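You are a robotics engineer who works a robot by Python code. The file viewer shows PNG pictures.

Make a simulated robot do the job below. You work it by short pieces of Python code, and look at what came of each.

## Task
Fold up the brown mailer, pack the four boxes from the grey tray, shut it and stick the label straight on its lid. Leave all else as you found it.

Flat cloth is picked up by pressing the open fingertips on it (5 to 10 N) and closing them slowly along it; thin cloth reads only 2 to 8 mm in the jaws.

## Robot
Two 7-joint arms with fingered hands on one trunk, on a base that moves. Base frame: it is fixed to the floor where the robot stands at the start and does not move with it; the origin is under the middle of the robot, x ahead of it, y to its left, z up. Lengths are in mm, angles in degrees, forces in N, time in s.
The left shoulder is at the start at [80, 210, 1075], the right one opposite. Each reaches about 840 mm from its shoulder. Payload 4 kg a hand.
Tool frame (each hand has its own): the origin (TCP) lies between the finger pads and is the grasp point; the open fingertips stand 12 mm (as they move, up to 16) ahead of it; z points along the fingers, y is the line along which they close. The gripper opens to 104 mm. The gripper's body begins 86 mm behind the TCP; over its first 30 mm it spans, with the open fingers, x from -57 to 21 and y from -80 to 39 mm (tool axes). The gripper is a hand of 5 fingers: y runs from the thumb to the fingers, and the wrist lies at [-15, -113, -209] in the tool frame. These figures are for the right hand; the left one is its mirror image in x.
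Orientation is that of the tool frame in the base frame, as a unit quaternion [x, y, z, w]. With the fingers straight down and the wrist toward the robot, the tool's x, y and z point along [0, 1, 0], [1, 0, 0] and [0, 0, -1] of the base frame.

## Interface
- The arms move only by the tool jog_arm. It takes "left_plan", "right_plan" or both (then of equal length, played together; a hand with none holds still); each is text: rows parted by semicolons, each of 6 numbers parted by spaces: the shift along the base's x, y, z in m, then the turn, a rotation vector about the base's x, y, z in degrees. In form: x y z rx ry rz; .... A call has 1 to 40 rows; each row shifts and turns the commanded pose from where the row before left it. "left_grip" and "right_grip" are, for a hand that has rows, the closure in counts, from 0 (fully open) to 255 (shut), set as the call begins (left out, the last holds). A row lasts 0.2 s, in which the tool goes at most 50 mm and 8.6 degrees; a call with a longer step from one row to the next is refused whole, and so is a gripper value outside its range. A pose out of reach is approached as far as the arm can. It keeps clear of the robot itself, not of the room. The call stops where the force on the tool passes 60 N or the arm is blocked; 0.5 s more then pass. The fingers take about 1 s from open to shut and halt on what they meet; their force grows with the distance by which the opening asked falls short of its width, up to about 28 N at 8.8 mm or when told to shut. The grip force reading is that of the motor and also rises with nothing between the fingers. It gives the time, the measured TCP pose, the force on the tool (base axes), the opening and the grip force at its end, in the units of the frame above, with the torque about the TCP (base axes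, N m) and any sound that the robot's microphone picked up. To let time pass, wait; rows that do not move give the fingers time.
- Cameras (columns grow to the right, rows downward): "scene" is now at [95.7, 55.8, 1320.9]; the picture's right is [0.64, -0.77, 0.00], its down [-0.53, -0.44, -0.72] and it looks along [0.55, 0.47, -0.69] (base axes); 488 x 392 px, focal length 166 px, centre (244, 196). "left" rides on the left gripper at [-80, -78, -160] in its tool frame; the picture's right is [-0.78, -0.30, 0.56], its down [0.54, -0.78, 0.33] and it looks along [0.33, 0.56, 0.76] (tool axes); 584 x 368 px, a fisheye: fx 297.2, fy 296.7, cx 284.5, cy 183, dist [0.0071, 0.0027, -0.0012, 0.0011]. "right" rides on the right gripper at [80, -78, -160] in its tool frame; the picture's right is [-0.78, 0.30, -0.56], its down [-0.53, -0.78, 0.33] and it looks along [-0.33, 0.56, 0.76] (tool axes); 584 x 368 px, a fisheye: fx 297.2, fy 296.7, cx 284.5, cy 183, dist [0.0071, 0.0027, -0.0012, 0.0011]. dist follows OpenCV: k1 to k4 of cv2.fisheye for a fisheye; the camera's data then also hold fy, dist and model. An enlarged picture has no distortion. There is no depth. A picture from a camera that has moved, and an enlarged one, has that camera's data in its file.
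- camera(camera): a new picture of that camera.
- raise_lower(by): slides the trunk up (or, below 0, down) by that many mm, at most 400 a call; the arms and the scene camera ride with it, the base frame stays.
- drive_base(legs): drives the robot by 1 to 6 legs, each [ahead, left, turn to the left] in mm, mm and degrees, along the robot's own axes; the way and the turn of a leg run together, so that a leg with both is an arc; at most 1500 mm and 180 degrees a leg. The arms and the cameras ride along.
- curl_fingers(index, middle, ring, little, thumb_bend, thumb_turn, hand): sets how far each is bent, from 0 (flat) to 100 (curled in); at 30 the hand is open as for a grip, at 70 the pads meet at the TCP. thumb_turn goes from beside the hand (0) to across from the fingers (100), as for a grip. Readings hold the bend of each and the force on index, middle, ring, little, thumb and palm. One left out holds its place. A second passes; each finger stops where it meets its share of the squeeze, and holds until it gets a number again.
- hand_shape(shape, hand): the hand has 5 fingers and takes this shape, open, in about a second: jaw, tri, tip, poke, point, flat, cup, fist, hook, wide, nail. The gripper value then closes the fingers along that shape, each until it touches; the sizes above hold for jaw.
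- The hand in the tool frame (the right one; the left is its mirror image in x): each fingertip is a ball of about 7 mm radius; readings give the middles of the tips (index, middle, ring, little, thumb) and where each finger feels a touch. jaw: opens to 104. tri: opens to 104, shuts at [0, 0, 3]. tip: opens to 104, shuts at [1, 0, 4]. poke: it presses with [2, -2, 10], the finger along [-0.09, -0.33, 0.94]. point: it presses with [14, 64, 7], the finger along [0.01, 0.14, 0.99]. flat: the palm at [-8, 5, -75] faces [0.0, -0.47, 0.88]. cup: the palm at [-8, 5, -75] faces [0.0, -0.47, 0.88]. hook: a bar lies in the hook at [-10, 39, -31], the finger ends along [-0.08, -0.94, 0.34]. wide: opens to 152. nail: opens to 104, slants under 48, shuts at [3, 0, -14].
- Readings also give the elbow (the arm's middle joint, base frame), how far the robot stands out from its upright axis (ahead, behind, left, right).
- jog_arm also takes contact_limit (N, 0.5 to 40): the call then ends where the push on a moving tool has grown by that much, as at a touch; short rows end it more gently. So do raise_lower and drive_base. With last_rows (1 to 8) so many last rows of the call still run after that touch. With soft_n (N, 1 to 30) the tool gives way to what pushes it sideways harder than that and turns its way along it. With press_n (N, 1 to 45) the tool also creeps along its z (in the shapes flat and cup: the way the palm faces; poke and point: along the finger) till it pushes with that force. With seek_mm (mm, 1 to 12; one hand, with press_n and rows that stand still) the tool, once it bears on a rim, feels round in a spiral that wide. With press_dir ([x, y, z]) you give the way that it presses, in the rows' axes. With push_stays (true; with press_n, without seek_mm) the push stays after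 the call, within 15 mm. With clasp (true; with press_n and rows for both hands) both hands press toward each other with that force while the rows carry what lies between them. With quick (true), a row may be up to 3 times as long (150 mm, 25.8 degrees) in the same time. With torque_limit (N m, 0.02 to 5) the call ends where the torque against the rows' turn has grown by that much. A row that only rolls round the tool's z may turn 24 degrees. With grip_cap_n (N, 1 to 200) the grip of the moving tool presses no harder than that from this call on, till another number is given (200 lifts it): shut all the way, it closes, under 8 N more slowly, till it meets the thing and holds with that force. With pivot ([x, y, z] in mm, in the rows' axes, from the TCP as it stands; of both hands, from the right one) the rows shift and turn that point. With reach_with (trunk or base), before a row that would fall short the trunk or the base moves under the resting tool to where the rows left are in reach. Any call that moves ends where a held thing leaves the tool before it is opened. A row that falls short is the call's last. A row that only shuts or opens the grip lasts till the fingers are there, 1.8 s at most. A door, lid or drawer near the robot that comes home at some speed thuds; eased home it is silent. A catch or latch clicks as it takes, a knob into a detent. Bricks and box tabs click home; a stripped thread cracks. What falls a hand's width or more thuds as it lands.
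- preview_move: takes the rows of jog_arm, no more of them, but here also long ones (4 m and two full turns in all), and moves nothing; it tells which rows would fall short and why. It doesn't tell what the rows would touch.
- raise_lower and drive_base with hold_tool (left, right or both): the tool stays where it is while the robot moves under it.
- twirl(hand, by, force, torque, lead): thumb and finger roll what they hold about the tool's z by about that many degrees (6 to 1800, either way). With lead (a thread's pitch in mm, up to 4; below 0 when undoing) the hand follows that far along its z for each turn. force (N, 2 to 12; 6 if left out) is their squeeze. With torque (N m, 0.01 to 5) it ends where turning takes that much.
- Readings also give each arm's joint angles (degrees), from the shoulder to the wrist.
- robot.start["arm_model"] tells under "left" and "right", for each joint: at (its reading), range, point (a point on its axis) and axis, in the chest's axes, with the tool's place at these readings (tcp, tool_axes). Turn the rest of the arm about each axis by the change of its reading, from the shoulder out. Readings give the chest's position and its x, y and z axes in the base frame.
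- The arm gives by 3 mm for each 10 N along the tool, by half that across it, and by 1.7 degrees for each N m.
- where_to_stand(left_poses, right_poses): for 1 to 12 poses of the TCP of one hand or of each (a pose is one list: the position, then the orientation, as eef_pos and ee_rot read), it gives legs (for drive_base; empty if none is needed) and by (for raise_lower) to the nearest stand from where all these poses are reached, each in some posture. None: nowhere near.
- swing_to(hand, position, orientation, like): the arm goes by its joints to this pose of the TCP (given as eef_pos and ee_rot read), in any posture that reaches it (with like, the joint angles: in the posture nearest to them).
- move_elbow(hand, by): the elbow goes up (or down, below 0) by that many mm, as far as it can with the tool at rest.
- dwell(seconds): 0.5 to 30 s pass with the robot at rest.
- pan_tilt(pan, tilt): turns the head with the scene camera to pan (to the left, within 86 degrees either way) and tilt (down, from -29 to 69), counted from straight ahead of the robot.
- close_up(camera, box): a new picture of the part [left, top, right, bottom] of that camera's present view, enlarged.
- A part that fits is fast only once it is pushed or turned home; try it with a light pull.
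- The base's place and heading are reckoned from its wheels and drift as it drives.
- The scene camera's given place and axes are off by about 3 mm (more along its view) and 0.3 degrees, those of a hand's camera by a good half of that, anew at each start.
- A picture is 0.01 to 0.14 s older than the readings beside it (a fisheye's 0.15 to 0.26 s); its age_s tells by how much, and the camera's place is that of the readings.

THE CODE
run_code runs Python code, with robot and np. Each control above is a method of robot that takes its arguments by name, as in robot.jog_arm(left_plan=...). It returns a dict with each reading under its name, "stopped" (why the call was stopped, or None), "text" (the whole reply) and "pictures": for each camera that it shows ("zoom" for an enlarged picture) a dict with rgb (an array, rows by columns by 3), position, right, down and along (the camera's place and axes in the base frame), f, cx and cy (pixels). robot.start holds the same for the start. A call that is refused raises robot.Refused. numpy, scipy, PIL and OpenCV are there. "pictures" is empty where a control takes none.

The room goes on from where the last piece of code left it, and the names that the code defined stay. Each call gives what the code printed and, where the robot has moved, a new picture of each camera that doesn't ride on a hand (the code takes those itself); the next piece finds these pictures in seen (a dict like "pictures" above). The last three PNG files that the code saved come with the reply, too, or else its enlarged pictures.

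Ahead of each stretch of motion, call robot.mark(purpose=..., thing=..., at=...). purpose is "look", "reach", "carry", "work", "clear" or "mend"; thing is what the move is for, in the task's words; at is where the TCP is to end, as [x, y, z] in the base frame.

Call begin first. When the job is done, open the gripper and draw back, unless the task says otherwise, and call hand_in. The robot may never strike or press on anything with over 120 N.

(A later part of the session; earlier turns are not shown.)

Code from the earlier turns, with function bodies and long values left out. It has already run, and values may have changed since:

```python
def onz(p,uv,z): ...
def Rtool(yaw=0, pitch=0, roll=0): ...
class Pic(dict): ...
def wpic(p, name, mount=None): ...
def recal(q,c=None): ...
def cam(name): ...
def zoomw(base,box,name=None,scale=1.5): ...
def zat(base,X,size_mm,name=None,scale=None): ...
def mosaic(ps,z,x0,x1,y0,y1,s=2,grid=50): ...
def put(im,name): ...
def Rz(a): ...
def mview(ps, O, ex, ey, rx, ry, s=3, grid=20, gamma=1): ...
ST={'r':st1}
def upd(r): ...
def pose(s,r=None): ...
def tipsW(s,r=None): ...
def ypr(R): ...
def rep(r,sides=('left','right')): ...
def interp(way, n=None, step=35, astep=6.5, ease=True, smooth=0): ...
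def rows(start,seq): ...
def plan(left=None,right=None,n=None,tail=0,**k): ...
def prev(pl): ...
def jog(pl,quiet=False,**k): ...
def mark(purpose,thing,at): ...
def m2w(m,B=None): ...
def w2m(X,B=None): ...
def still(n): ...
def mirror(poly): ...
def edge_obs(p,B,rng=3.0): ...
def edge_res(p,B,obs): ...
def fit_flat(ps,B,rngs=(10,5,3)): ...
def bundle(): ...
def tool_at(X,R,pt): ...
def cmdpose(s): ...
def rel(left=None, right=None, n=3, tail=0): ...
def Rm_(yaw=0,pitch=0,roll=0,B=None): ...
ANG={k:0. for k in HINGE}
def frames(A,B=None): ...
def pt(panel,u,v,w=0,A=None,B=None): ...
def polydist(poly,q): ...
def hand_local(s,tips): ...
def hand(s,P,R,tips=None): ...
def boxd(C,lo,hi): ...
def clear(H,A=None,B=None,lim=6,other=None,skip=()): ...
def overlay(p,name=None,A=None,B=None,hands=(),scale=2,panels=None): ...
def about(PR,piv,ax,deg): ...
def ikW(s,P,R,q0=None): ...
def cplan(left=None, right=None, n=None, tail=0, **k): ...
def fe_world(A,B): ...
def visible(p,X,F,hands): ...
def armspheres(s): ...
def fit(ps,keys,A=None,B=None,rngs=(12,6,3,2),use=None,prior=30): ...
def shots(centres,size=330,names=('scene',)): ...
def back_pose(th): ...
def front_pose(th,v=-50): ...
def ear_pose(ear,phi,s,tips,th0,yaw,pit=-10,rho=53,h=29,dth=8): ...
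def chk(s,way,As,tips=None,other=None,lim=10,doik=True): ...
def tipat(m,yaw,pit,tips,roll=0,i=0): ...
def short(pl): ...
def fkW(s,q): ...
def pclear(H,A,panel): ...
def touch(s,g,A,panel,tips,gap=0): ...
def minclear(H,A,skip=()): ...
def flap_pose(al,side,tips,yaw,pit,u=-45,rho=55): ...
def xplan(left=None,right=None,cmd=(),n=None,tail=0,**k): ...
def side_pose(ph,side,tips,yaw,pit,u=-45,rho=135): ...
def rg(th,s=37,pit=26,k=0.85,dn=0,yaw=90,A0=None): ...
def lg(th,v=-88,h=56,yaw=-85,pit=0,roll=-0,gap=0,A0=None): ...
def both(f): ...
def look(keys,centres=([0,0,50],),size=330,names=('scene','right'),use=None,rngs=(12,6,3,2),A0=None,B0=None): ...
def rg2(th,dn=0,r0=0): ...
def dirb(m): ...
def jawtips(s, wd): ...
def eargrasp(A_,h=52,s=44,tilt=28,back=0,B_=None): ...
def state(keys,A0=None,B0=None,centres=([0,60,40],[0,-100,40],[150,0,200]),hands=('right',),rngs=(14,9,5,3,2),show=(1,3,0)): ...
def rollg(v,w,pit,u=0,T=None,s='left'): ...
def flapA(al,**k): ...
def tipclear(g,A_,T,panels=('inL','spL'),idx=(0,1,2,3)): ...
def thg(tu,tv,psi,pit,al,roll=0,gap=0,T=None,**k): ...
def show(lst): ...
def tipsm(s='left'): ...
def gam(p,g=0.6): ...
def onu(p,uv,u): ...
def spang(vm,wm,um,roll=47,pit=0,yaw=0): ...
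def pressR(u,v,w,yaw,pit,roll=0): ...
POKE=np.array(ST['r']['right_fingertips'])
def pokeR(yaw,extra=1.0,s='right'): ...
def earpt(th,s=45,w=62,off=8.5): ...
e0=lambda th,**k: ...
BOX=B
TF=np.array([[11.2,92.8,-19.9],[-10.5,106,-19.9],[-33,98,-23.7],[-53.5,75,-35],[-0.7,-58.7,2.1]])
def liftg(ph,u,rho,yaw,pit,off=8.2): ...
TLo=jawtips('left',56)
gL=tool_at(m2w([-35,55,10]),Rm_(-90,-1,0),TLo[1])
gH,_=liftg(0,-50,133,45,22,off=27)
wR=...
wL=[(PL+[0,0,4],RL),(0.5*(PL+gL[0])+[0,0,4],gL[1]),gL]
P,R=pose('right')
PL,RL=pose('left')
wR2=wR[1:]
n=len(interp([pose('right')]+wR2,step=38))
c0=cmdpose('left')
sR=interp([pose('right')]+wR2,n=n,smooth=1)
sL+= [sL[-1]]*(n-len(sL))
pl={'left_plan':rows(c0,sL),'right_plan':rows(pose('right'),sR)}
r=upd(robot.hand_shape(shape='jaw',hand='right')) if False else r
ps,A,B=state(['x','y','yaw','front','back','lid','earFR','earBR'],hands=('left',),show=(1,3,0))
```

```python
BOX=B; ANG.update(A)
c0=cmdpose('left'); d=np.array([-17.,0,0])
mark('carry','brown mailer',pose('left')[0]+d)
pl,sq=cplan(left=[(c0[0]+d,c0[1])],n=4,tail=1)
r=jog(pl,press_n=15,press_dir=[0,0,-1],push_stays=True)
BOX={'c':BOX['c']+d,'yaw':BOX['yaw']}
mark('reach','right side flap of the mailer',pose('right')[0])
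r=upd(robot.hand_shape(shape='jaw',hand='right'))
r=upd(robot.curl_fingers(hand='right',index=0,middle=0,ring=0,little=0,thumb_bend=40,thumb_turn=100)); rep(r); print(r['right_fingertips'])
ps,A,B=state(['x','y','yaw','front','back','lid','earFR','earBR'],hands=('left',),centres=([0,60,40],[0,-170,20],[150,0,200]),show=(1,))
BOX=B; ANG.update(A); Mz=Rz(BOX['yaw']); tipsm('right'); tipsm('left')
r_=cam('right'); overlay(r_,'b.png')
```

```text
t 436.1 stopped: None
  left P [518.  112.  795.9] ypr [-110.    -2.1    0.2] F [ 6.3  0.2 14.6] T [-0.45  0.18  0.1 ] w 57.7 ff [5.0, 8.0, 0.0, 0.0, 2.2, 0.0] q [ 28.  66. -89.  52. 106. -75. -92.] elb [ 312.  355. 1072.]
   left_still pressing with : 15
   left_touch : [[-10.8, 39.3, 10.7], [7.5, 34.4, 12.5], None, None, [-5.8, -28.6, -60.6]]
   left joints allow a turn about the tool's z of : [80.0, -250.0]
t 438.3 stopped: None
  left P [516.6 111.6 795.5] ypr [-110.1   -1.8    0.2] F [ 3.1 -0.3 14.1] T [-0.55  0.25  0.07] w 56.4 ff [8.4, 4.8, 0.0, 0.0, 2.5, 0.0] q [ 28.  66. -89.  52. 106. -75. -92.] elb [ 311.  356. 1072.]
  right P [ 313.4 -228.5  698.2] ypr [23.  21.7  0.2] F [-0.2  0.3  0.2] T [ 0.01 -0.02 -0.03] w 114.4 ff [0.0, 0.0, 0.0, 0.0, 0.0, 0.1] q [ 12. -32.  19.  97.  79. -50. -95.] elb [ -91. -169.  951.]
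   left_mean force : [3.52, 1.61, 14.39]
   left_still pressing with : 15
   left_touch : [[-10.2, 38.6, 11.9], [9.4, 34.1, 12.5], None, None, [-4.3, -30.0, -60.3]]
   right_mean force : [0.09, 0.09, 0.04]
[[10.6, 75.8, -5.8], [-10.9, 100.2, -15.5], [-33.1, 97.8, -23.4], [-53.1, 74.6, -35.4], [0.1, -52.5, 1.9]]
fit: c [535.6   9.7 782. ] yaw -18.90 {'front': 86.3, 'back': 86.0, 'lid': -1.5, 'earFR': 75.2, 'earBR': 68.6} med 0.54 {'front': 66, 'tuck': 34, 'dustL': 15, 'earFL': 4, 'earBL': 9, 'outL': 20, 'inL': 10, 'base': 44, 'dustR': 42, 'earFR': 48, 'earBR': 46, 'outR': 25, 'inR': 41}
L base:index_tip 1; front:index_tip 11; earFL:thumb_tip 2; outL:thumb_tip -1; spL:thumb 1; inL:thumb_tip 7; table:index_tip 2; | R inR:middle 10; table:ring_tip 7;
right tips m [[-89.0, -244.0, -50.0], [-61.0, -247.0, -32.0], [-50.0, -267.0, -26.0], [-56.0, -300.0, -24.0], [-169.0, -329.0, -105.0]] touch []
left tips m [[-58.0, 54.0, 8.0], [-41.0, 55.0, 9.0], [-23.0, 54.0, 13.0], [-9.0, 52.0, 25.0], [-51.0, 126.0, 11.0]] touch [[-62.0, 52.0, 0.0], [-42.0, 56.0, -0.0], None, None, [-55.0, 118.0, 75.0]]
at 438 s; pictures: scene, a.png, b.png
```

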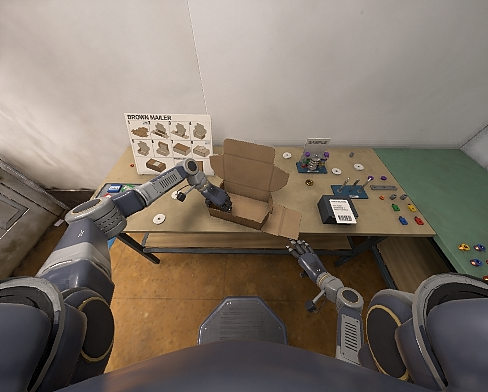

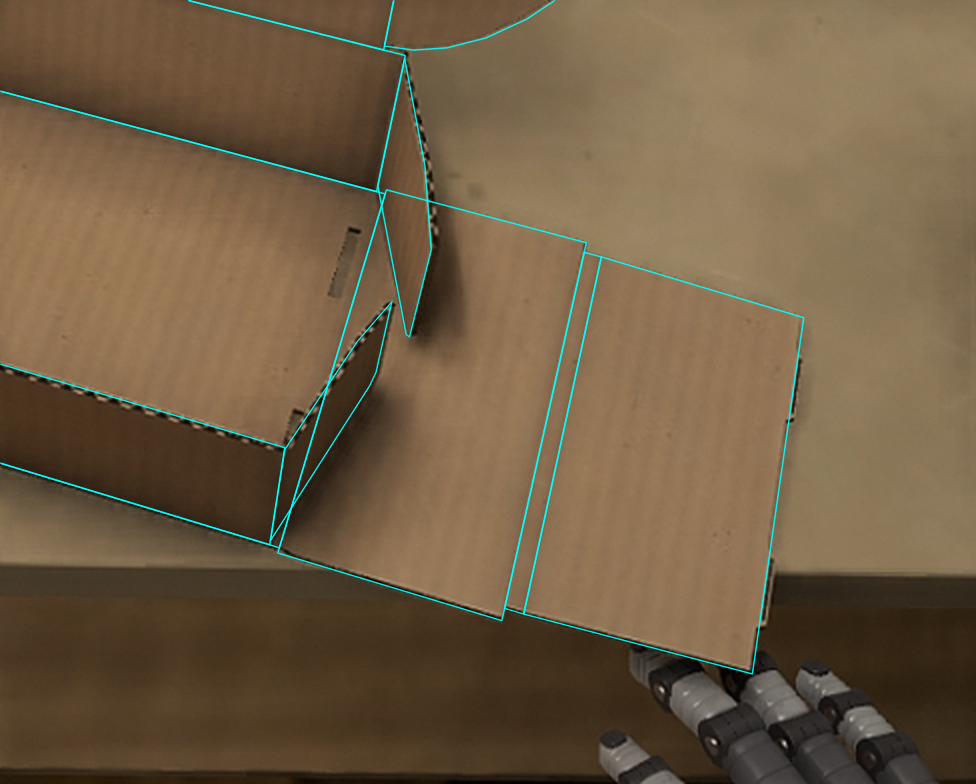

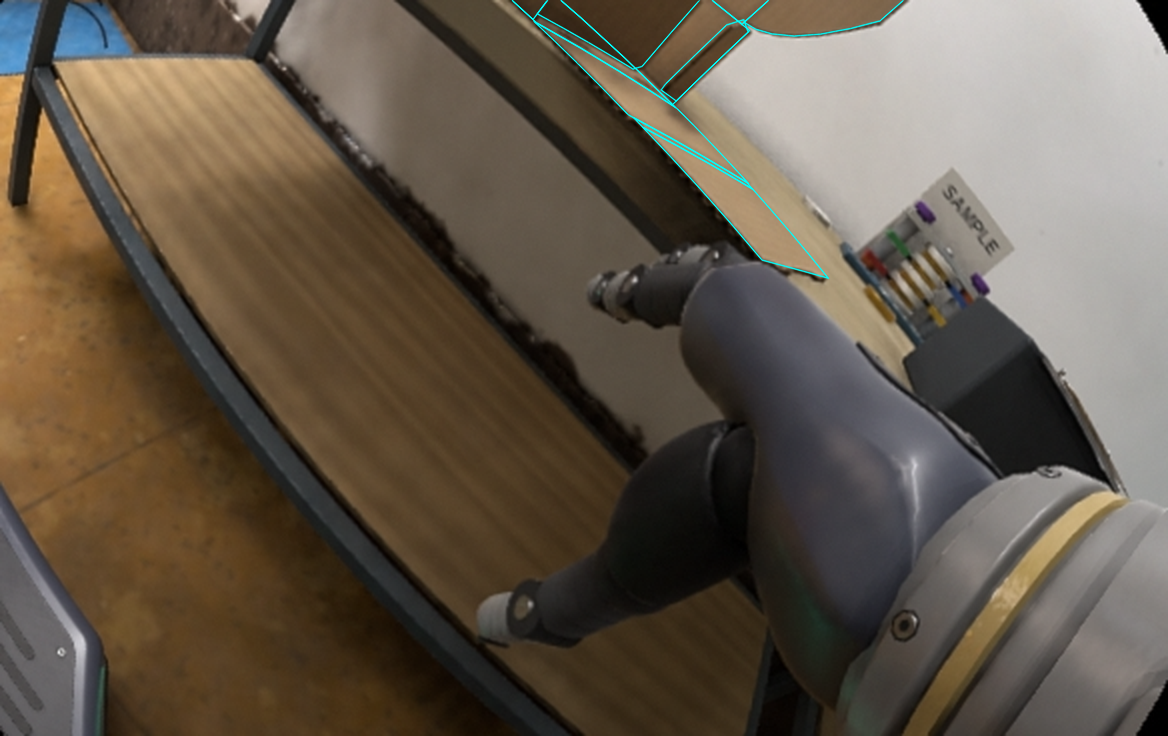

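```python
TF[4]=[0,-49,3]
spec=[(0,-57,126,43,22),(10,-53,128,48,23),(22,-44,130,57,24),(35,-32,130,68,26),(52,-18,128,81,28),(70,-8,125,90,30)]
G=[liftg(*s_) for s_ in spec]
HL=hand('left',*pose('left'))
for s_,(g,A_) in zip(spec,G):
    q,e,er,el=ikW('right',*g); print(s_,np.round(g[0]),np.round(q),round(e,1),clear(hand('right',*g,tips=TF),A_,lim=14),np.round(w2m(g[0]+g[1]@TF[4])))
pl,sq=plan(right=[g for g,_ in G],smooth=1,step=20); print(short(pl))
pl,sq=plan(right=[g for g,_ in G[:4]],smooth=1,step=16,astep=5); s_=short(pl); print(s_,len(sq['right']))
if 'every row' in s_:
    mark('work','right side flap of the mailer',G[3][0][0])
    r=jog(pl); rep(r,['left']); tipsm('right')
    ps,A,B=state(['x','y','yaw','front','back','lid','earFR','earBR','outR','spR'],A0={**ANG,'outR':30,'earFR':80,'earBR':80},hands=('left','right'),centres=([0,60,40],[0,-150,40],[150,0,200]),show=(1,3,4))
```

```text
(0, -57, 126, 43, 22) [ 316. -230.  715.] [ 15. -32.  18. 100.  75. -53. -92.] 0.0 inR:middle -5; table:ring_tip 5; [-163. -328.  -88.]
(10, -53, 128, 48, 23) [ 322. -240.  736.] [  8. -29.  26. 101.  76. -60. -90.] 0.0 inR:middle -3; table:ring_tip 10; [-150. -338.  -68.]
(22, -44, 130, 57, 24) [ 339. -251.  761.] [-10. -23.  43. 100.  78. -70. -87.] 0.0 inR:middle_tip 0; [-125. -347.  -44.]
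(35, -32, 130, 68, 26) [ 367. -255.  785.] [-27.  -9.  68.  94.  71. -90. -89.] 0.0 inR:middle_tip 0; [ -90. -345.  -21.]
(52, -18, 128, 81, 28) [ 404. -246.  810.] [  37.   10.    5.   85.   64. -105.  -92.] 0.0 inR:middle_tip 0; [ -48. -326.    2.]
(70, -8, 125, 90, 30) [ 437. -221.  826.] [  49.   19.  -21.   77.   74. -101.  -89.] 0.0 inR:middle_tip 0; table:thumb_tip 10; [ -18. -291.   17.]
every row is in reach
every row is in reach 10
t 440.8 stopped: None
  right P [ 365.9 -256.3  783.7] ypr [49.2 26.3 -0.3] F [-0.2 -1.2 -2.1] T [-0.07  0.08  0.01] w 134.8 ff [1.3, 1.4, 0.0, 0.1, 0.0, 0.0] q [ -1.  -4.  48.  94.  66. -96. -92.] elb [  44. -195.  899.]
   left_still pressing with : 15
   left_touch : [[-10.3, 37.0, 12.1], [7.5, 34.3, 11.7], None, None, [-4.2, -29.6, -59.9]]
   right_touch : [[17.1, 101.6, -21.7], [-9.0, 111.8, -16.3], None, None, None]
   right joints allow a turn about the tool's z of : [90.0, -20.0]
t 440.8 stopped: None
  left P [517.7 111.2 796.4] ypr [-109.9   -1.9    0.2] F [ 2.8  0.  14.4] T [-0.5   0.19  0.05] w 55.9 ff [7.0, 6.1, 0.0, 0.0, 3.0, 0.0] q [ 28.  66. -89.  52. 106. -75. -92.] elb [ 312.  356. 1074.]
   left_still pressing with : 15
   left_touch : [[-10.3, 37.0, 12.1], [7.5, 34.3, 11.7], None, None, [-4.2, -29.6, -59.9]]
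   right_touch : [[17.1, 101.6, -21.7], [-9.0, 111.8, -16.3], None, None, None]
   right joints allow a turn about the tool's z of : [90.0, -20.0]
right tips m [[-58.0, -232.0, 65.0], [-30.0, -232.0, 63.0], [-15.0, -247.0, 67.0], [-5.0, -278.0, 69.0], [-91.0, -349.0, -24.0]] touch [[-60.0, -225.0, 66.0], [-32.0, -224.0, 66.0], None, None, None]
fit: c [536.4  10.2 782. ] yaw -18.37 {'front': 86.7, 'back': 85.2, 'lid': -1.3, 'earFR': 75.8, 'earBR': 69.1, 'outR': 19.9, 'spR': 33.7} med 0.53 {'front': 86, 'tuck': 40, 'dustL': 26, 'earFL': 4, 'earBL': 10, 'outL': 32, 'inL': 14, 'base': 47, 'dustR': 67, 'earFR': 63, 'earBR': 46, 'outR': 34, 'inR': 59}
L base:index_tip 2; front:index 12; earFL:thumb_tip 2; outL:thumb_tip -1; spL:thumb 2; inL:thumb_tip 6; table:index_tip 3; | R inR:index_tip 4;
at 441 s; pictures: scene, a.png, b.png, c.png
```

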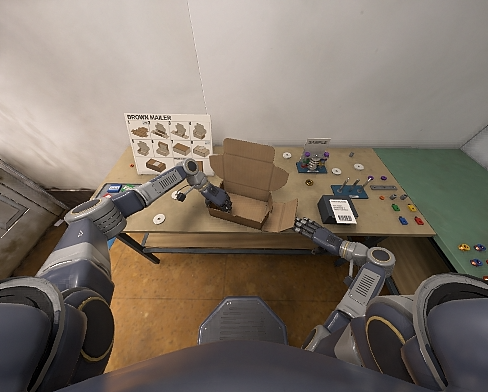

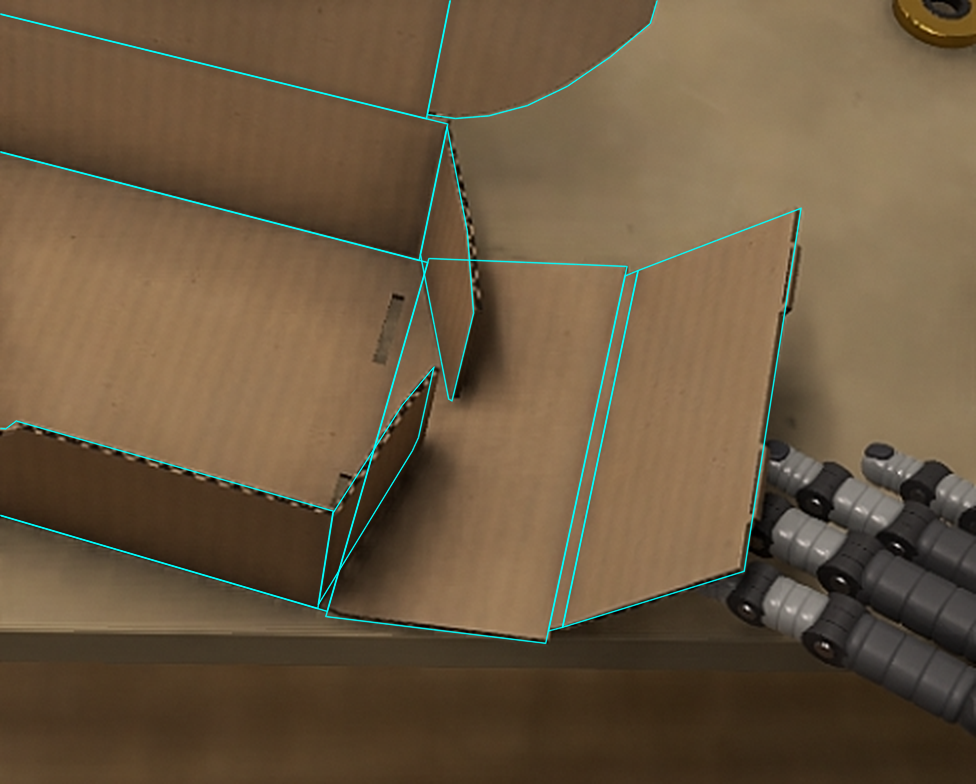

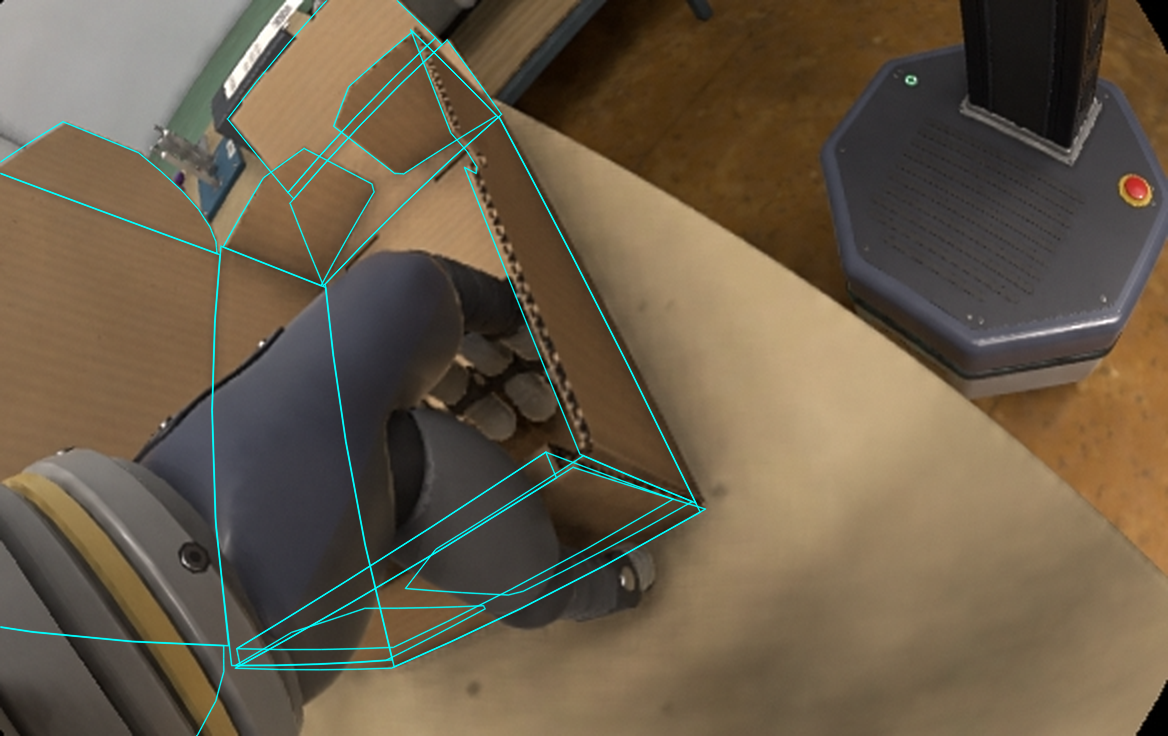

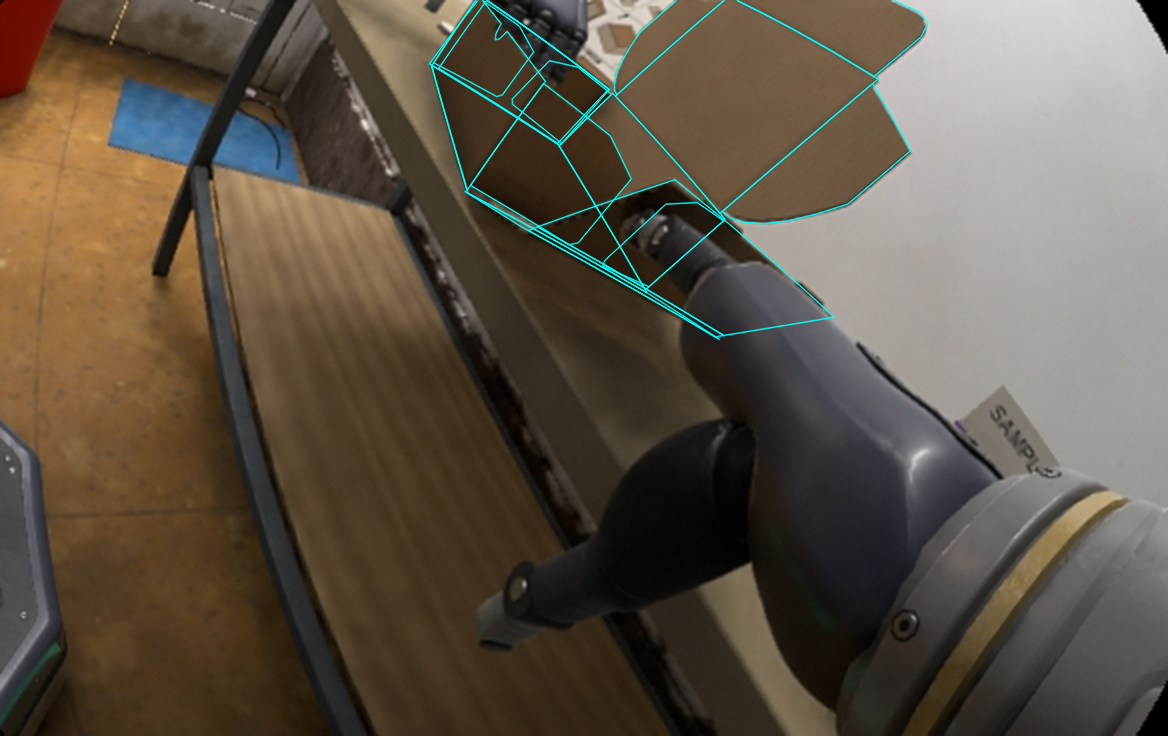

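```python
BOX=B; ANG.update(A); ANG.update(spR=20,inR=13); Mz=Rz(BOX['yaw'])
print(ST['r']['left_fingertips'],ST['r']['left_bend'])
TLo=np.array([[-6,35.5,5.5],[11,36,5.5],[28,36,1],[43,36,-12],[0,-35,4]])
TLc=np.array([[-6,3,3],[11,3,3],[27,4,-1],[42,6,-13],[0,-35,4]])
HR=hand('right',*pose('right'))
Arel={**ANG,'outR':14,'spR':14,'inR':9}
for pit in (26,32):
  for vt in (-88,-94):
    g=tool_at(m2w([-9,vt,8]),Rm_(-90,pit,0),TLo[4])
    print(pit,vt,np.round([w2m(g[0]+g[1]@t) for t in TLo]).tolist(),np.round(ikW('left',*g)[0]))
    print('    open',clear(hand('left',*g,tips=TLo),Arel,other=HR,lim=12))
    print('    shut',np.round([w2m(g[0]+g[1]@t) for t in TLc]).tolist(),clear(hand('left',*g,tips=TLc),{**ANG,'earFR':95,'earBR':95,'outR':72,'spR':15,'inR':10},lim=12))
for k,sg in (('earFR',-1),('earBR',1)):
    print(k,[np.round(w2m(pt(k,sg*a,-(114.7+s_)))).tolist() for a,s_ in ((79.5,68),(133,71.5),(146,46))])
```

```text
[[-6.0, 35.1, 4.1], [10.8, 34.8, 3.9], [28.9, 35.4, -0.6], [43.1, 36.6, -12.7], [-0.3, -35.6, 3.7]] [49.0, 49.0, 49.0, 49.0, 49.0, 100.0]
26 -88 [[-15.0, -152.0, 38.0], [2.0, -152.0, 38.0], [19.0, -150.0, 42.0], [34.0, -145.0, 54.0], [-9.0, -88.0, 8.0]] [ -2.  50. -42.  34.  96. -79. -98.]
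    open base:thumb_tip -0; earFR:index 7; earBR:little -4; table:thumb_tip 2;
    shut [[-15.0, -122.0, 26.0], [2.0, -122.0, 26.0], [18.0, -121.0, 30.0], [33.0, -117.0, 41.0], [-9.0, -88.0, 8.0]] base:thumb_tip -0; earFR:index_tip 4; earBR:little -1; outR:middle -8; spR:middle -1; inR:middle 2; table:thumb_tip 2;
26 -94 [[-15.0, -158.0, 38.0], [2.0, -158.0, 38.0], [19.0, -156.0, 42.0], [34.0, -151.0, 54.0], [-9.0, -94.0, 8.0]] [ -3.  50. -41.  34.  96. -79. -98.]
    open base:thumb_tip -0; earFR:index 11; earBR:little 1; table:thumb_tip 2;
    shut [[-15.0, -128.0, 26.0], [2.0, -128.0, 26.0], [18.0, -127.0, 30.0], [33.0, -123.0, 41.0], [-9.0, -94.0, 8.0]] base:thumb_tip -0; earFR:thumb_tip 6; earBR:little 4; outR:middle -9; spR:middle -5; inR:middle -3; table:thumb_tip 2;
32 -88 [[-15.0, -149.0, 44.0], [2.0, -149.0, 44.0], [19.0, -147.0, 48.0], [34.0, -140.0, 59.0], [-9.0, -88.0, 8.0]] [  -4.   50.  -35.   29.   97.  -83. -104.]
    open base:thumb_tip -0; earFR:index 4; earBR:little -7; table:thumb_tip 2;
    shut [[-15.0, -120.0, 29.0], [2.0, -120.0, 29.0], [18.0, -118.0, 33.0], [33.0, -114.0, 44.0], [-9.0, -88.0, 8.0]] base:thumb_tip -0; earFR:index_tip 2; earBR:little -5; outR:middle -3; spR:middle 5; inR:middle 6; table:thumb_tip 2;
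32 -94 [[-15.0, -155.0, 44.0], [2.0, -155.0, 44.0], [19.0, -153.0, 48.0], [34.0, -146.0, 59.0], [-9.0, -94.0, 8.0]] [  -4.   50.  -35.   29.   97.  -82. -103.]
    open base:thumb_tip -0; earFR:index 9; earBR:little -2; table:thumb_tip 2;
    shut [[-15.0, -126.0, 29.0], [2.0, -126.0, 29.0], [18.0, -124.0, 33.0], [33.0, -120.0, 44.0], [-9.0, -94.0, 8.0]] base:thumb_tip -0; earFR:thumb_tip 6; earBR:little -0; outR:middle -8; spR:middle -1; inR:middle 1; table:thumb_tip 2;
earFR [[-10.0, -131.0, 6.0], [-10.0, -132.0, 60.0], [-35.0, -126.0, 72.0]]
earBR [[13.0, -139.0, 8.0], [14.0, -140.0, 62.0], [39.0, -131.0, 73.0]]
at 441 s; pictures: none, as the robot has not moved
```

```python
PL,RL=pose('left'); c0=cmdpose('left')
Rl=Rm_(-90,31,0)
gLand=tool_at(m2w([-12,-95,8]),Rl,TLo[4])
wL=[(PL+[0,0,12]+Mz@[2,2,0],RL),(PL+[0,0,84]+Mz@[10,2,0],Rm_(-90,0,0)),tool_at(m2w([-25,55,92]),Rm_(-90,8,0),TLo[4]),tool_at(m2w([-14,-75,72]),Rm_(-90,28,0),TLo[4]),tool_at(m2w([-12,-103,50]),Rl,TLo[4])]
PR,RR=pose('right')
gRel=(PR+Mz@[0,-13,-17],RR)
n=len(interp([c0]+wL,step=36))+2
sL=[c0]*2+interp([c0]+wL,n=n-2,smooth=1); sR=interp([(PR,RR),gRel],n=3); sR+=[sR[-1]]*(n-3)
pl={'left_plan':rows(c0,sL),'right_plan':rows((PR,RR),sR)}
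for i,g in enumerate(sL): print(i,np.round(w2m(g[0]+g[1]@TLo[4])),np.round(w2m(g[0]+g[1]@TLo[1])),clear(hand('left',*g,tips=TLo),Arel,other=HR,lim=8))
s_=short(pl); print(s_)
if 'every row' in s_:
    mark('reach','right ears of the mailer',gLand[0])
    r=jog(pl); tipsm('left'); tipsm('right')
    ps,A,B=state(['x','y','yaw','front','back','lid','earFR','earBR','outR','spR'],A0={**ANG,'outR':15,'spR':12,'inR':10},hands=('left','right'),centres=([0,60,40],[0,-130,40],[150,0,200]),show=(1,3))
```

```text
0 [-52. 126.   5.] [-43.  55.  -2.] base:middle_tip -7; front:palm 7; earFL:thumb 0; outL:thumb -2; spL:thumb -2; inL:thumb 3; table:index_tip -7;
1 [-52. 126.   5.] [-43.  55.  -2.] base:middle_tip -7; front:palm 7; earFL:thumb 0; outL:thumb -2; spL:thumb -2; inL:thumb 3; table:index_tip -7;
2 [-50. 127.  10.] [-41.  55.   5.] base:index_tip -3; earFL:thumb_tip 3; outL:thumb_tip -0; spL:thumb 0; inL:thumb 6; table:index_tip -1;
3 [-46. 127.  27.] [-37.  56.  23.] earFL:thumb_tip 4; outL:thumb_tip 1; inL:thumb_tip 8;
4 [-42. 128.  62.] [-32.  57.  60.] earFL:thumb_tip 4; outL:thumb_tip 2; spL:thumb 6;
5 [-40. 127.  92.] [-29.  56.  90.] 
6 [-37. 115.  94.] [-26.  44.  96.] 
7 [-29.  77.  93.] [-18.   6.  99.] 
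8 [-23.  42.  91.] [-12. -28. 102.] 
9 [-20.   9.  87.] [ -9. -60. 104.] 
10 [-17. -24.  82.] [ -6. -92. 105.] 
11 [-15. -57.  76.] [  -4. -122.  105.] 
12 [-13. -84.  68.] [  -2. -146.  101.] 
13 [-12. -98.  55.] [  -1. -160.   89.] 
14 [ -12. -103.   50.] [  -1. -165.   85.] 
every row is in reach
t 444.8 stopped: None
  left P [ 482.4 -113.2  852.7] ypr [-108.6   31.5   -0.5] F [0.6 0.6 0.2] T [0.02 0.   0.03] w 56.2 ff [0.1, 0.1, 0.1, 0.1, 0.0, 0.0] q [  6.  57. -71.  41. 126. -72. -97.] elb [ 324.  257. 1030.]
  right P [ 365.4 -268.2  768.6] ypr [49.3 26.2 -0.3] F [ 1.6  1.6 -0.3] T [0.04 0.   0.  ] w 136.2 ff [0.0, 0.0, 0.1, 0.0, 0.1, 0.0] q [  0.  -2.  50.  89.  64. -98. -97.] elb [  52. -194.  902.]
   left joints allow a turn about the tool's z of : [30.0, -50.0]
   right joints allow a turn about the tool's z of : [90.0, -20.0]
left tips m [[-18.0, -166.0, 86.0], [-2.0, -166.0, 85.0], [17.0, -164.0, 89.0], [31.0, -159.0, 100.0], [-13.0, -106.0, 49.0]] touch []
right tips m [[-57.0, -242.0, 52.0], [-31.0, -242.0, 50.0], [-16.0, -259.0, 51.0], [-5.0, -290.0, 54.0], [-91.0, -359.0, -38.0]] touch []
fit: c [532.4  17.1 782. ] yaw -15.89 {'front': 88.3, 'back': 74.7, 'lid': 5.5, 'earFR': 71.3, 'earBR': 63.6, 'outR': 17.4, 'spR': -9.9} med 0.94 {'front': 19, 'tuck': 6, 'dustL': 3, 'earBL': 3, 'outL': 1, 'base': 13, 'dustR': 6, 'earFR': 19, 'earBR': 11, 'outR': 17, 'inR': 12}
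L  | R inR:ring_tip -1;
at 445 s; pictures: scene, a.png, b.png
```

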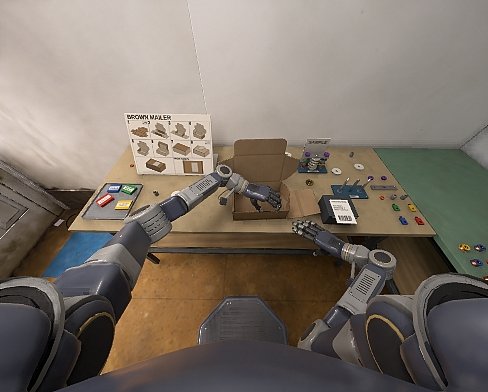

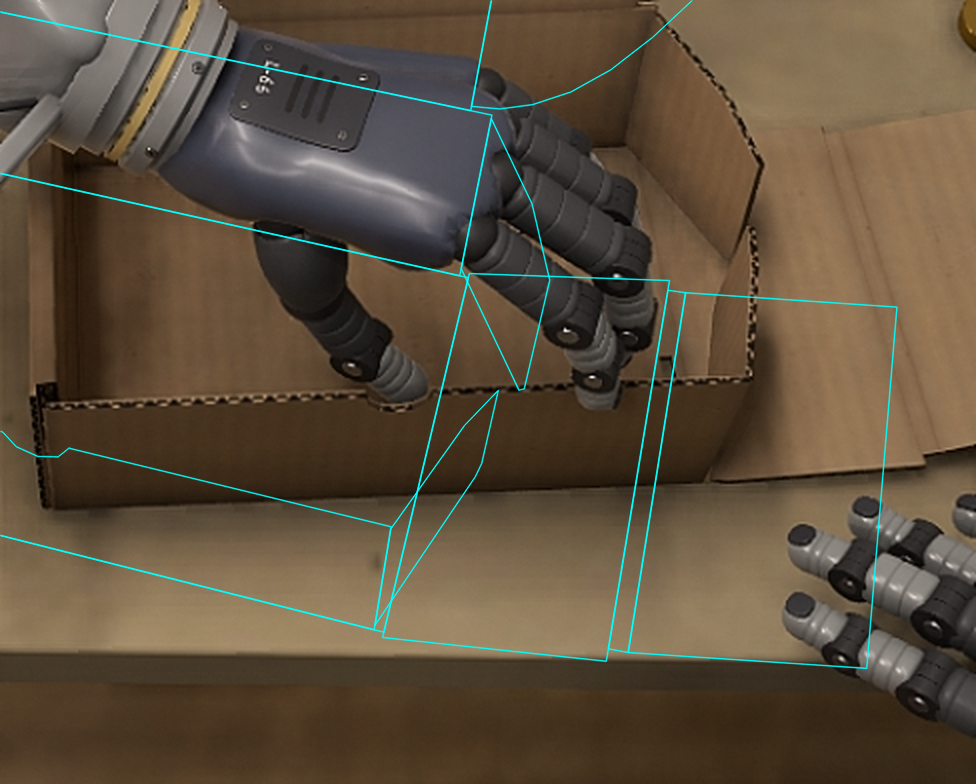

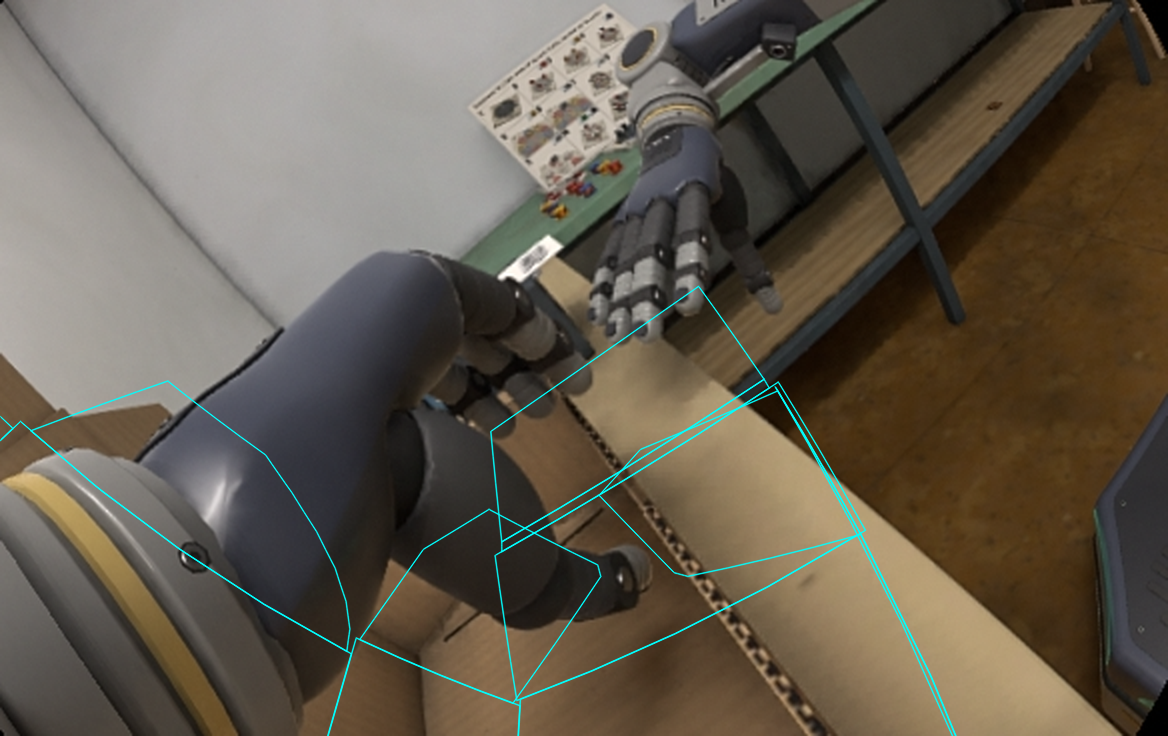

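```python
s=cam('scene'); zz=ps[1]
a=onz(zz,np.array([48,507])/2,781); b=onz(zz,np.array([710,480])/2,781); print(a,b,np.linalg.norm(a-b))
e=(a-b)/np.linalg.norm(a-b); yaw=np.degrees(np.arctan2(-e[0],e[1])); c=(a+b)/2+Rz(yaw)@[77,0,0]; c[2]=782
B0={'c':c,'yaw':yaw}; print(B0); BOX=B0
ps,A,B=state(['x','y','yaw','front','back','lid','earFR','earBR','outR','spR'],A0={**ANG,'outR':10,'spR':8,'inR':6},hands=('left',),centres=([0,40,40],[0,-170,30],[150,0,200]),show=(1,0))
z=zat(s,[520,-350,820],330,'c.png')
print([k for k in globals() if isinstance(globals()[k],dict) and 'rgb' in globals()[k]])
```

```text
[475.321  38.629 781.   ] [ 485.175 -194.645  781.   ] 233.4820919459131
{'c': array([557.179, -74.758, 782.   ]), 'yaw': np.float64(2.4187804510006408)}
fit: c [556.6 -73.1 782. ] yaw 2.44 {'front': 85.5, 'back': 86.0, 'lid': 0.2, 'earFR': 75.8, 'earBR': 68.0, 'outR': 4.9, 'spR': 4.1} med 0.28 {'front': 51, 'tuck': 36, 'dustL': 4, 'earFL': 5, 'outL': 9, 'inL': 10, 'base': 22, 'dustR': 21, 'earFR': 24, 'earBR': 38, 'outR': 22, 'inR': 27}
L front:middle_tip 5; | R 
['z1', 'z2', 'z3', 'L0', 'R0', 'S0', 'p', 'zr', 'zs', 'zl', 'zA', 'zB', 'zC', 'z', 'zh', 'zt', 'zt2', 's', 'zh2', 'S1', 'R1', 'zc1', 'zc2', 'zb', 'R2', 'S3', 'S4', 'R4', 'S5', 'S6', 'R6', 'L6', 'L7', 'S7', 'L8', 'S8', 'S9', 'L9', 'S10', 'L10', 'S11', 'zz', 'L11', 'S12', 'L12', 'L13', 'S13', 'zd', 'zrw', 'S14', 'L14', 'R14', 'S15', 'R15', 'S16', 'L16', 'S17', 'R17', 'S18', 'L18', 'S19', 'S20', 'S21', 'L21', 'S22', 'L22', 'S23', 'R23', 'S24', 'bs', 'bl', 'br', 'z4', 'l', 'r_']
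at 445 s; pictures: a.png, b.png, c.png
```

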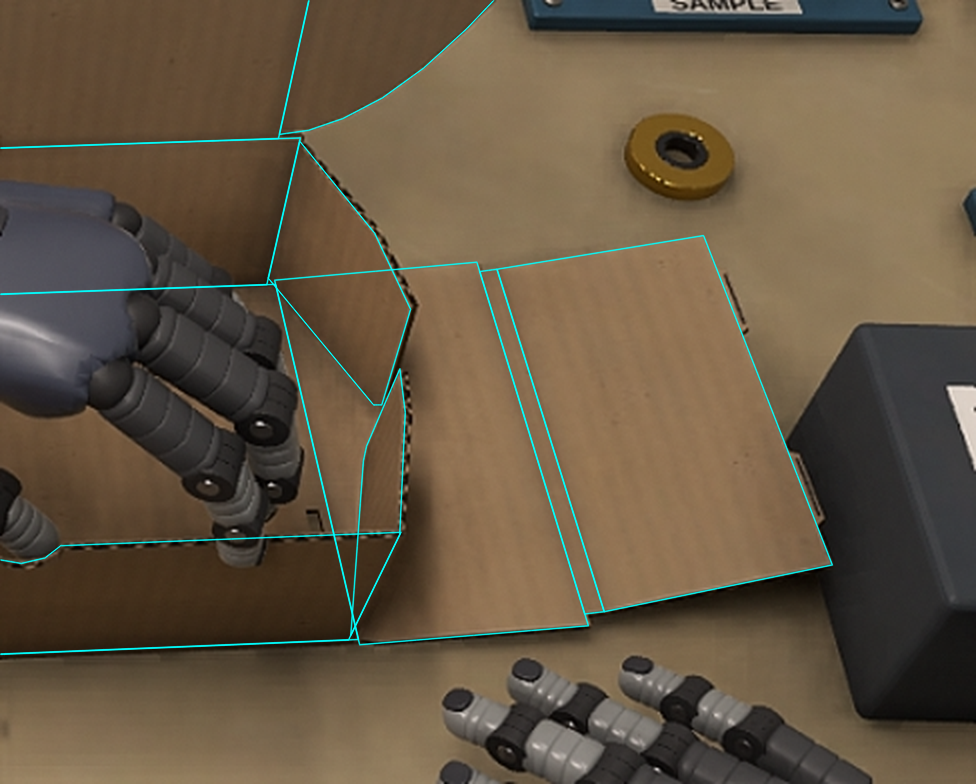

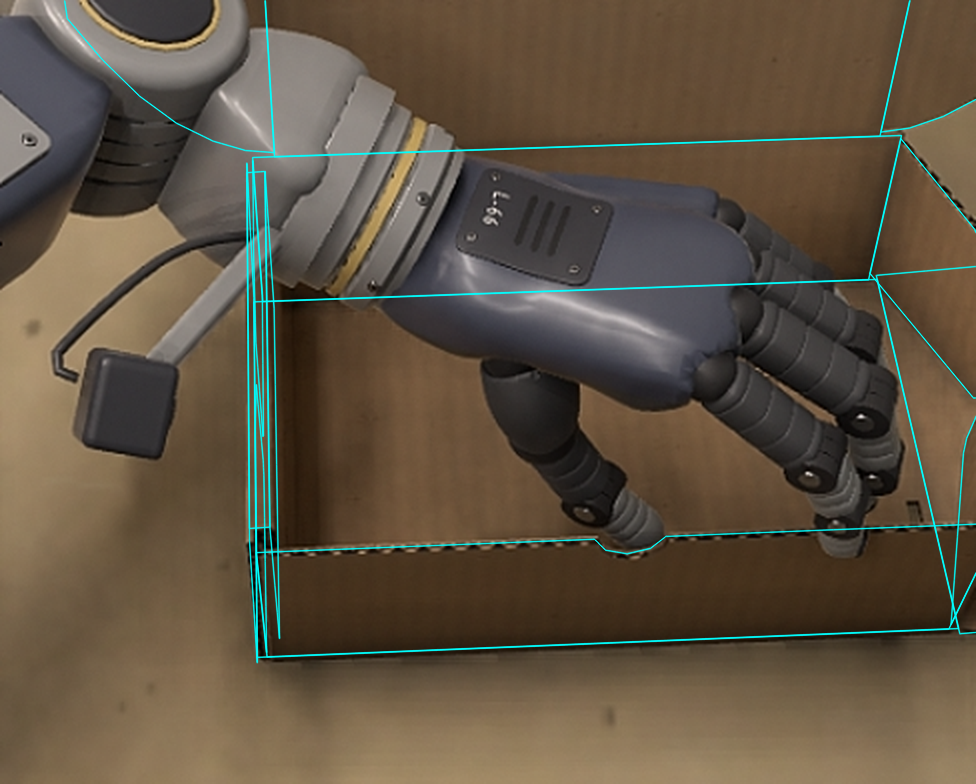

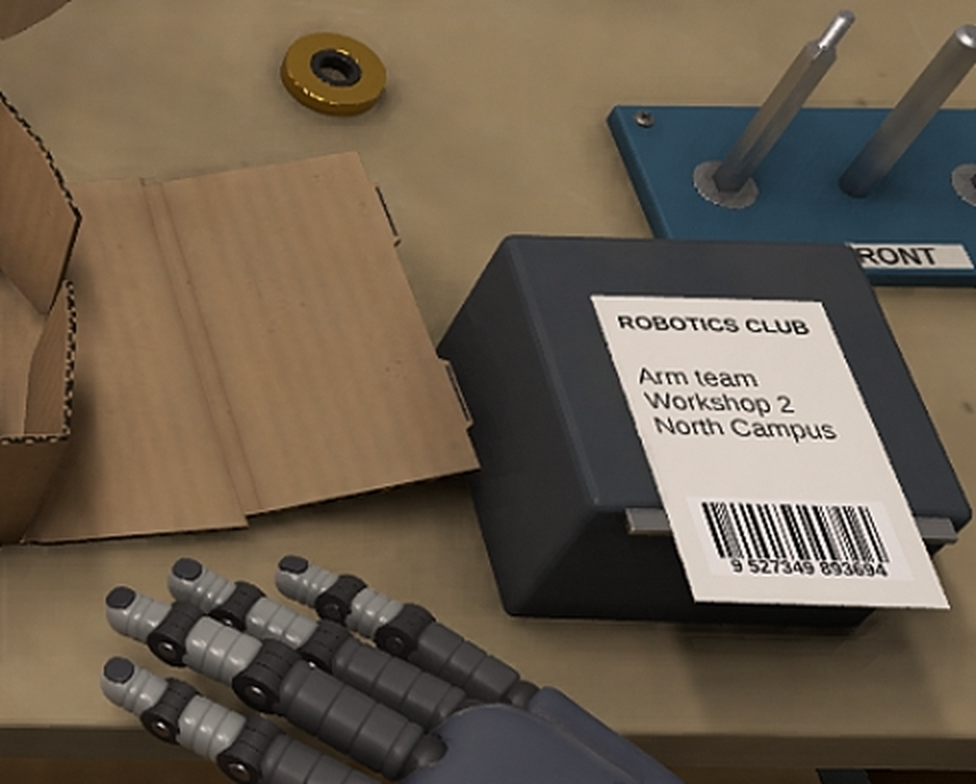

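```python
BOX=B; ANG.update(A); ANG.update(inR=3); Mz=Rz(BOX['yaw'])
tipsm('left')
Rl=Rm_(-90,31,0)
wL=[tool_at(m2w([-30,-45,62]),Rm_(-100,31,0),TLo[4]),tool_at(m2w([-13,-98,56]),Rl,TLo[4]),tool_at(m2w([-12,-103,30]),Rl,TLo[4]),tool_at(m2w([-12,-97,14]),Rl,TLo[4])]
Bn={'c':np.array([456.,15,782]),'yaw':BOX['yaw']}
gH=tool_at(m2w([-56,-246,-24],Bn),Rtool(35,22,0),TF[1]); print(np.round(gH[0]),clear(hand('right',*gH,tips=TF),B=Bn,lim=20))
PR,RR=pose('right')
wR=[tool_at([402,-228,822],Rtool(43,24,0),TF[1]),tool_at([390,-232,785],Rtool(37,22,0),TF[1]),gH]
pl,sq=plan(left=wL,right=wR,smooth=1,step=24)
for i,(g,h) in enumerate(zip(sq['left'],sq['right'])):
    H2=hand('right',*h,tips=TF)
    print(i,np.round(w2m(g[0]+g[1]@TLo[4])),np.round(w2m(g[0]+g[1]@TLo[1])),clear(hand('left',*g,tips=TLo),other=H2,lim=10),'|',np.round(h[0]+h[1]@TF[1]),clear(H2,lim=14))
print(short(pl))
```

```text
left tips m [[-93.0, -65.0, 86.0], [-77.0, -70.0, 85.0], [-60.0, -75.0, 89.0], [-44.0, -75.0, 100.0], [-66.0, -10.0, 49.0]] touch []
[ 330. -277.  700.] table:ring_tip -7;
0 [-62. -13.  51.] [-73. -75.  87.] front:index_tip 6; | [ 426. -212.  833.] 
1 [-51. -21.  56.] [-58. -83.  92.]  | [ 417. -218.  831.] 
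2 [-38. -33.  61.] [-41. -96.  96.]  | [ 408. -225.  826.] 
3 [-29. -48.  62.] [ -28. -110.   97.]  | [ 401. -228.  821.] 
4 [-20. -68.  61.] [ -16. -130.   96.]  | [ 394. -230.  809.] 
5 [-15. -89.  59.] [  -6. -151.   94.]  | [ 390. -231.  794.] 
6 [-13. -99.  54.] [  -2. -161.   89.]  | [ 391. -232.  780.] table:ring_tip 11;
7 [ -12. -103.   33.] [  -1. -165.   68.]  | [ 398. -233.  769.] table:ring_tip 5;
8 [ -12. -100.   19.] [  -1. -161.   54.] earBR:little 8; | [ 407. -233.  761.] table:ring_tip -4;
9 [-12. -97.  14.] [  -1. -159.   49.] base:thumb_tip 6; earBR:little 4; table:thumb_tip 8; | [ 411. -233.  758.] table:ring_tip -7;
every row is in reach
at 445 s; pictures: scene
```

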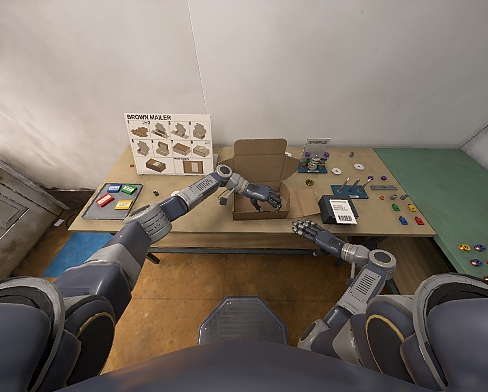

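```python
ANG.update(inR=6)
gH=tool_at([412,-246,791.5],Rtool(45,21,0),TF[1]); print(np.round(gH[0]),clear(hand('right',*gH,tips=TF),lim=20))
pl,sq=plan(left=wL,right=[gH],smooth=1,step=24)
s_=short(pl); print(s_)
if 'every row' in s_:
    mark('mend','right ears of the mailer',wL[-1][0])
    r=jog(pl); tipsm('left')
    r=jog({'left_plan':still(5)},press_n=10,press_dir=[0,0,-1],push_stays=True); tipsm('left')
    r=upd(robot.curl_fingers(hand='left',index=72,middle=72,ring=72,little=72,thumb_bend=49,thumb_turn=100)); rep(r); tipsm('left')
    ps,A,B=state(['x','y','yaw','front','back','lid','earFR','earBR','outR','spR'],A0={**ANG,'earFR':85,'earBR':85},hands=('right',),centres=([0,40,40],[0,-150,30],[150,0,200]),show=(1,3))
```

```text
[ 340. -304.  735.] table:ring_tip 4;
every row is in reach
t 448.0 stopped: None
  left P [ 552.5 -194.4  818.9] ypr [-87.4  31.1  -0.1] F [-0.7 -0.   0.5] T [ 0.02 -0.02  0.  ] w 56.2 ff [0.0, 0.0, 0.1, 0.2, 0.0, 0.1] q [-10.  57. -61.  25. 127. -50. -97.] elb [ 324.  182. 1023.]
  right P [ 336.2 -303.5  734.3] ypr [45.2 21.3  0.1] F [-0.2 -0.2 -0.1] T [ 0.01  0.02 -0.01] w 137.0 ff [0.0, 0.0, 0.1, 0.0, 0.1, 0.0] q [   3.   -3.   53.   86.   59.  -97. -101.] elb [  52. -191.  902.]
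   left joints allow a turn about the tool's z of : [10.0, -30.0]
   right joints allow a turn about the tool's z of : [70.0, -30.0]
left tips m [[-15.0, -153.0, 52.0], [2.0, -153.0, 51.0], [20.0, -151.0, 56.0], [35.0, -146.0, 68.0], [-10.0, -92.0, 15.0]] touch []
t 449.5 stopped: None
  left P [ 553.6 -194.1  812.7] ypr [-87.2  30.9   0. ] F [-1.1  1.5 10.7] T [0.32 0.07 0.02] w 55.5 ff [0.0, 0.0, 0.0, 0.5, 9.4, 0.1] q [-12.  57. -59.  22. 128. -51. -99.] elb [ 322.  177. 1027.]
   left_mean force : [-1.19, 1.36, 6.54]
   left_still pressing with : 10
   left_touch : [None, None, None, [44.7, 29.3, -31.8], [-4.9, -37.5, 12.0]]
   right_mean force : [0.13, -0.01, 0.0]
   left joints allow a turn about the tool's z of : [10.0, -30.0]
left tips m [[-14.0, -153.0, 45.0], [3.0, -153.0, 45.0], [21.0, -151.0, 49.0], [35.0, -147.0, 60.0], [-11.0, -94.0, 11.0]] touch [None, None, None, [37.0, -129.0, 73.0], [-13.0, -95.0, 1.0]]
t 450.8 stopped: None
  left P [ 554.5 -195.6  814.1] ypr [-87.2  30.9  -0.2] F [-2.3  1.5 14.8] T [0.47 0.15 0.03] w 28.4 ff [0.3, 0.0, 0.1, 0.5, 13.4, 0.0] q [-12.  57. -59.  22. 128. -51. -98.] elb [ 324.  177. 1032.]
  right P [ 335.1 -303.3  735.3] ypr [45.2 21.2  0. ] F [-0.3  0.3 -0.6] T [-0.01  0.02  0.  ] w 138.5 ff [0.1, 0.1, 0.1, 0.1, 0.0, 0.0] q [   3.   -3.   53.   86.   59.  -97. -101.] elb [  55. -192.  898.]
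   left_mean force : [-2.68, 0.87, 11.42]
   left_touch : [None, None, None, [50.3, 9.9, -41.4], [-4.1, -40.9, 12.4]]
   right_mean force : [-0.09, 0.08, 0.1]
left tips m [[-14.0, -131.0, 33.0], [4.0, -126.0, 33.0], [19.0, -124.0, 36.0], [34.0, -114.0, 45.0], [-8.0, -94.0, 11.0]] touch [None, None, None, [43.0, -109.0, 73.0], [-12.0, -94.0, 0.0]]
fit: c [556.7 -73.6 782. ] yaw 2.29 {'front': 85.7, 'back': 85.0, 'lid': 1.4, 'earFR': 88.0, 'earBR': 73.3, 'outR': 5.4, 'spR': 3.7} med 0.31 {'front': 43, 'tuck': 39, 'dustL': 11, 'earFL': 5, 'outL': 9, 'inL': 6, 'base': 45, 'dustR': 42, 'earFR': 47, 'earBR': 2, 'outR': 16, 'inR': 30}
L base:thumb_tip 3; earFR:index_tip 5; earBR:ring -9; table:thumb_tip 4; | R table:ring_tip 5;
at 451 s; pictures: scene, a.png, b.png
```

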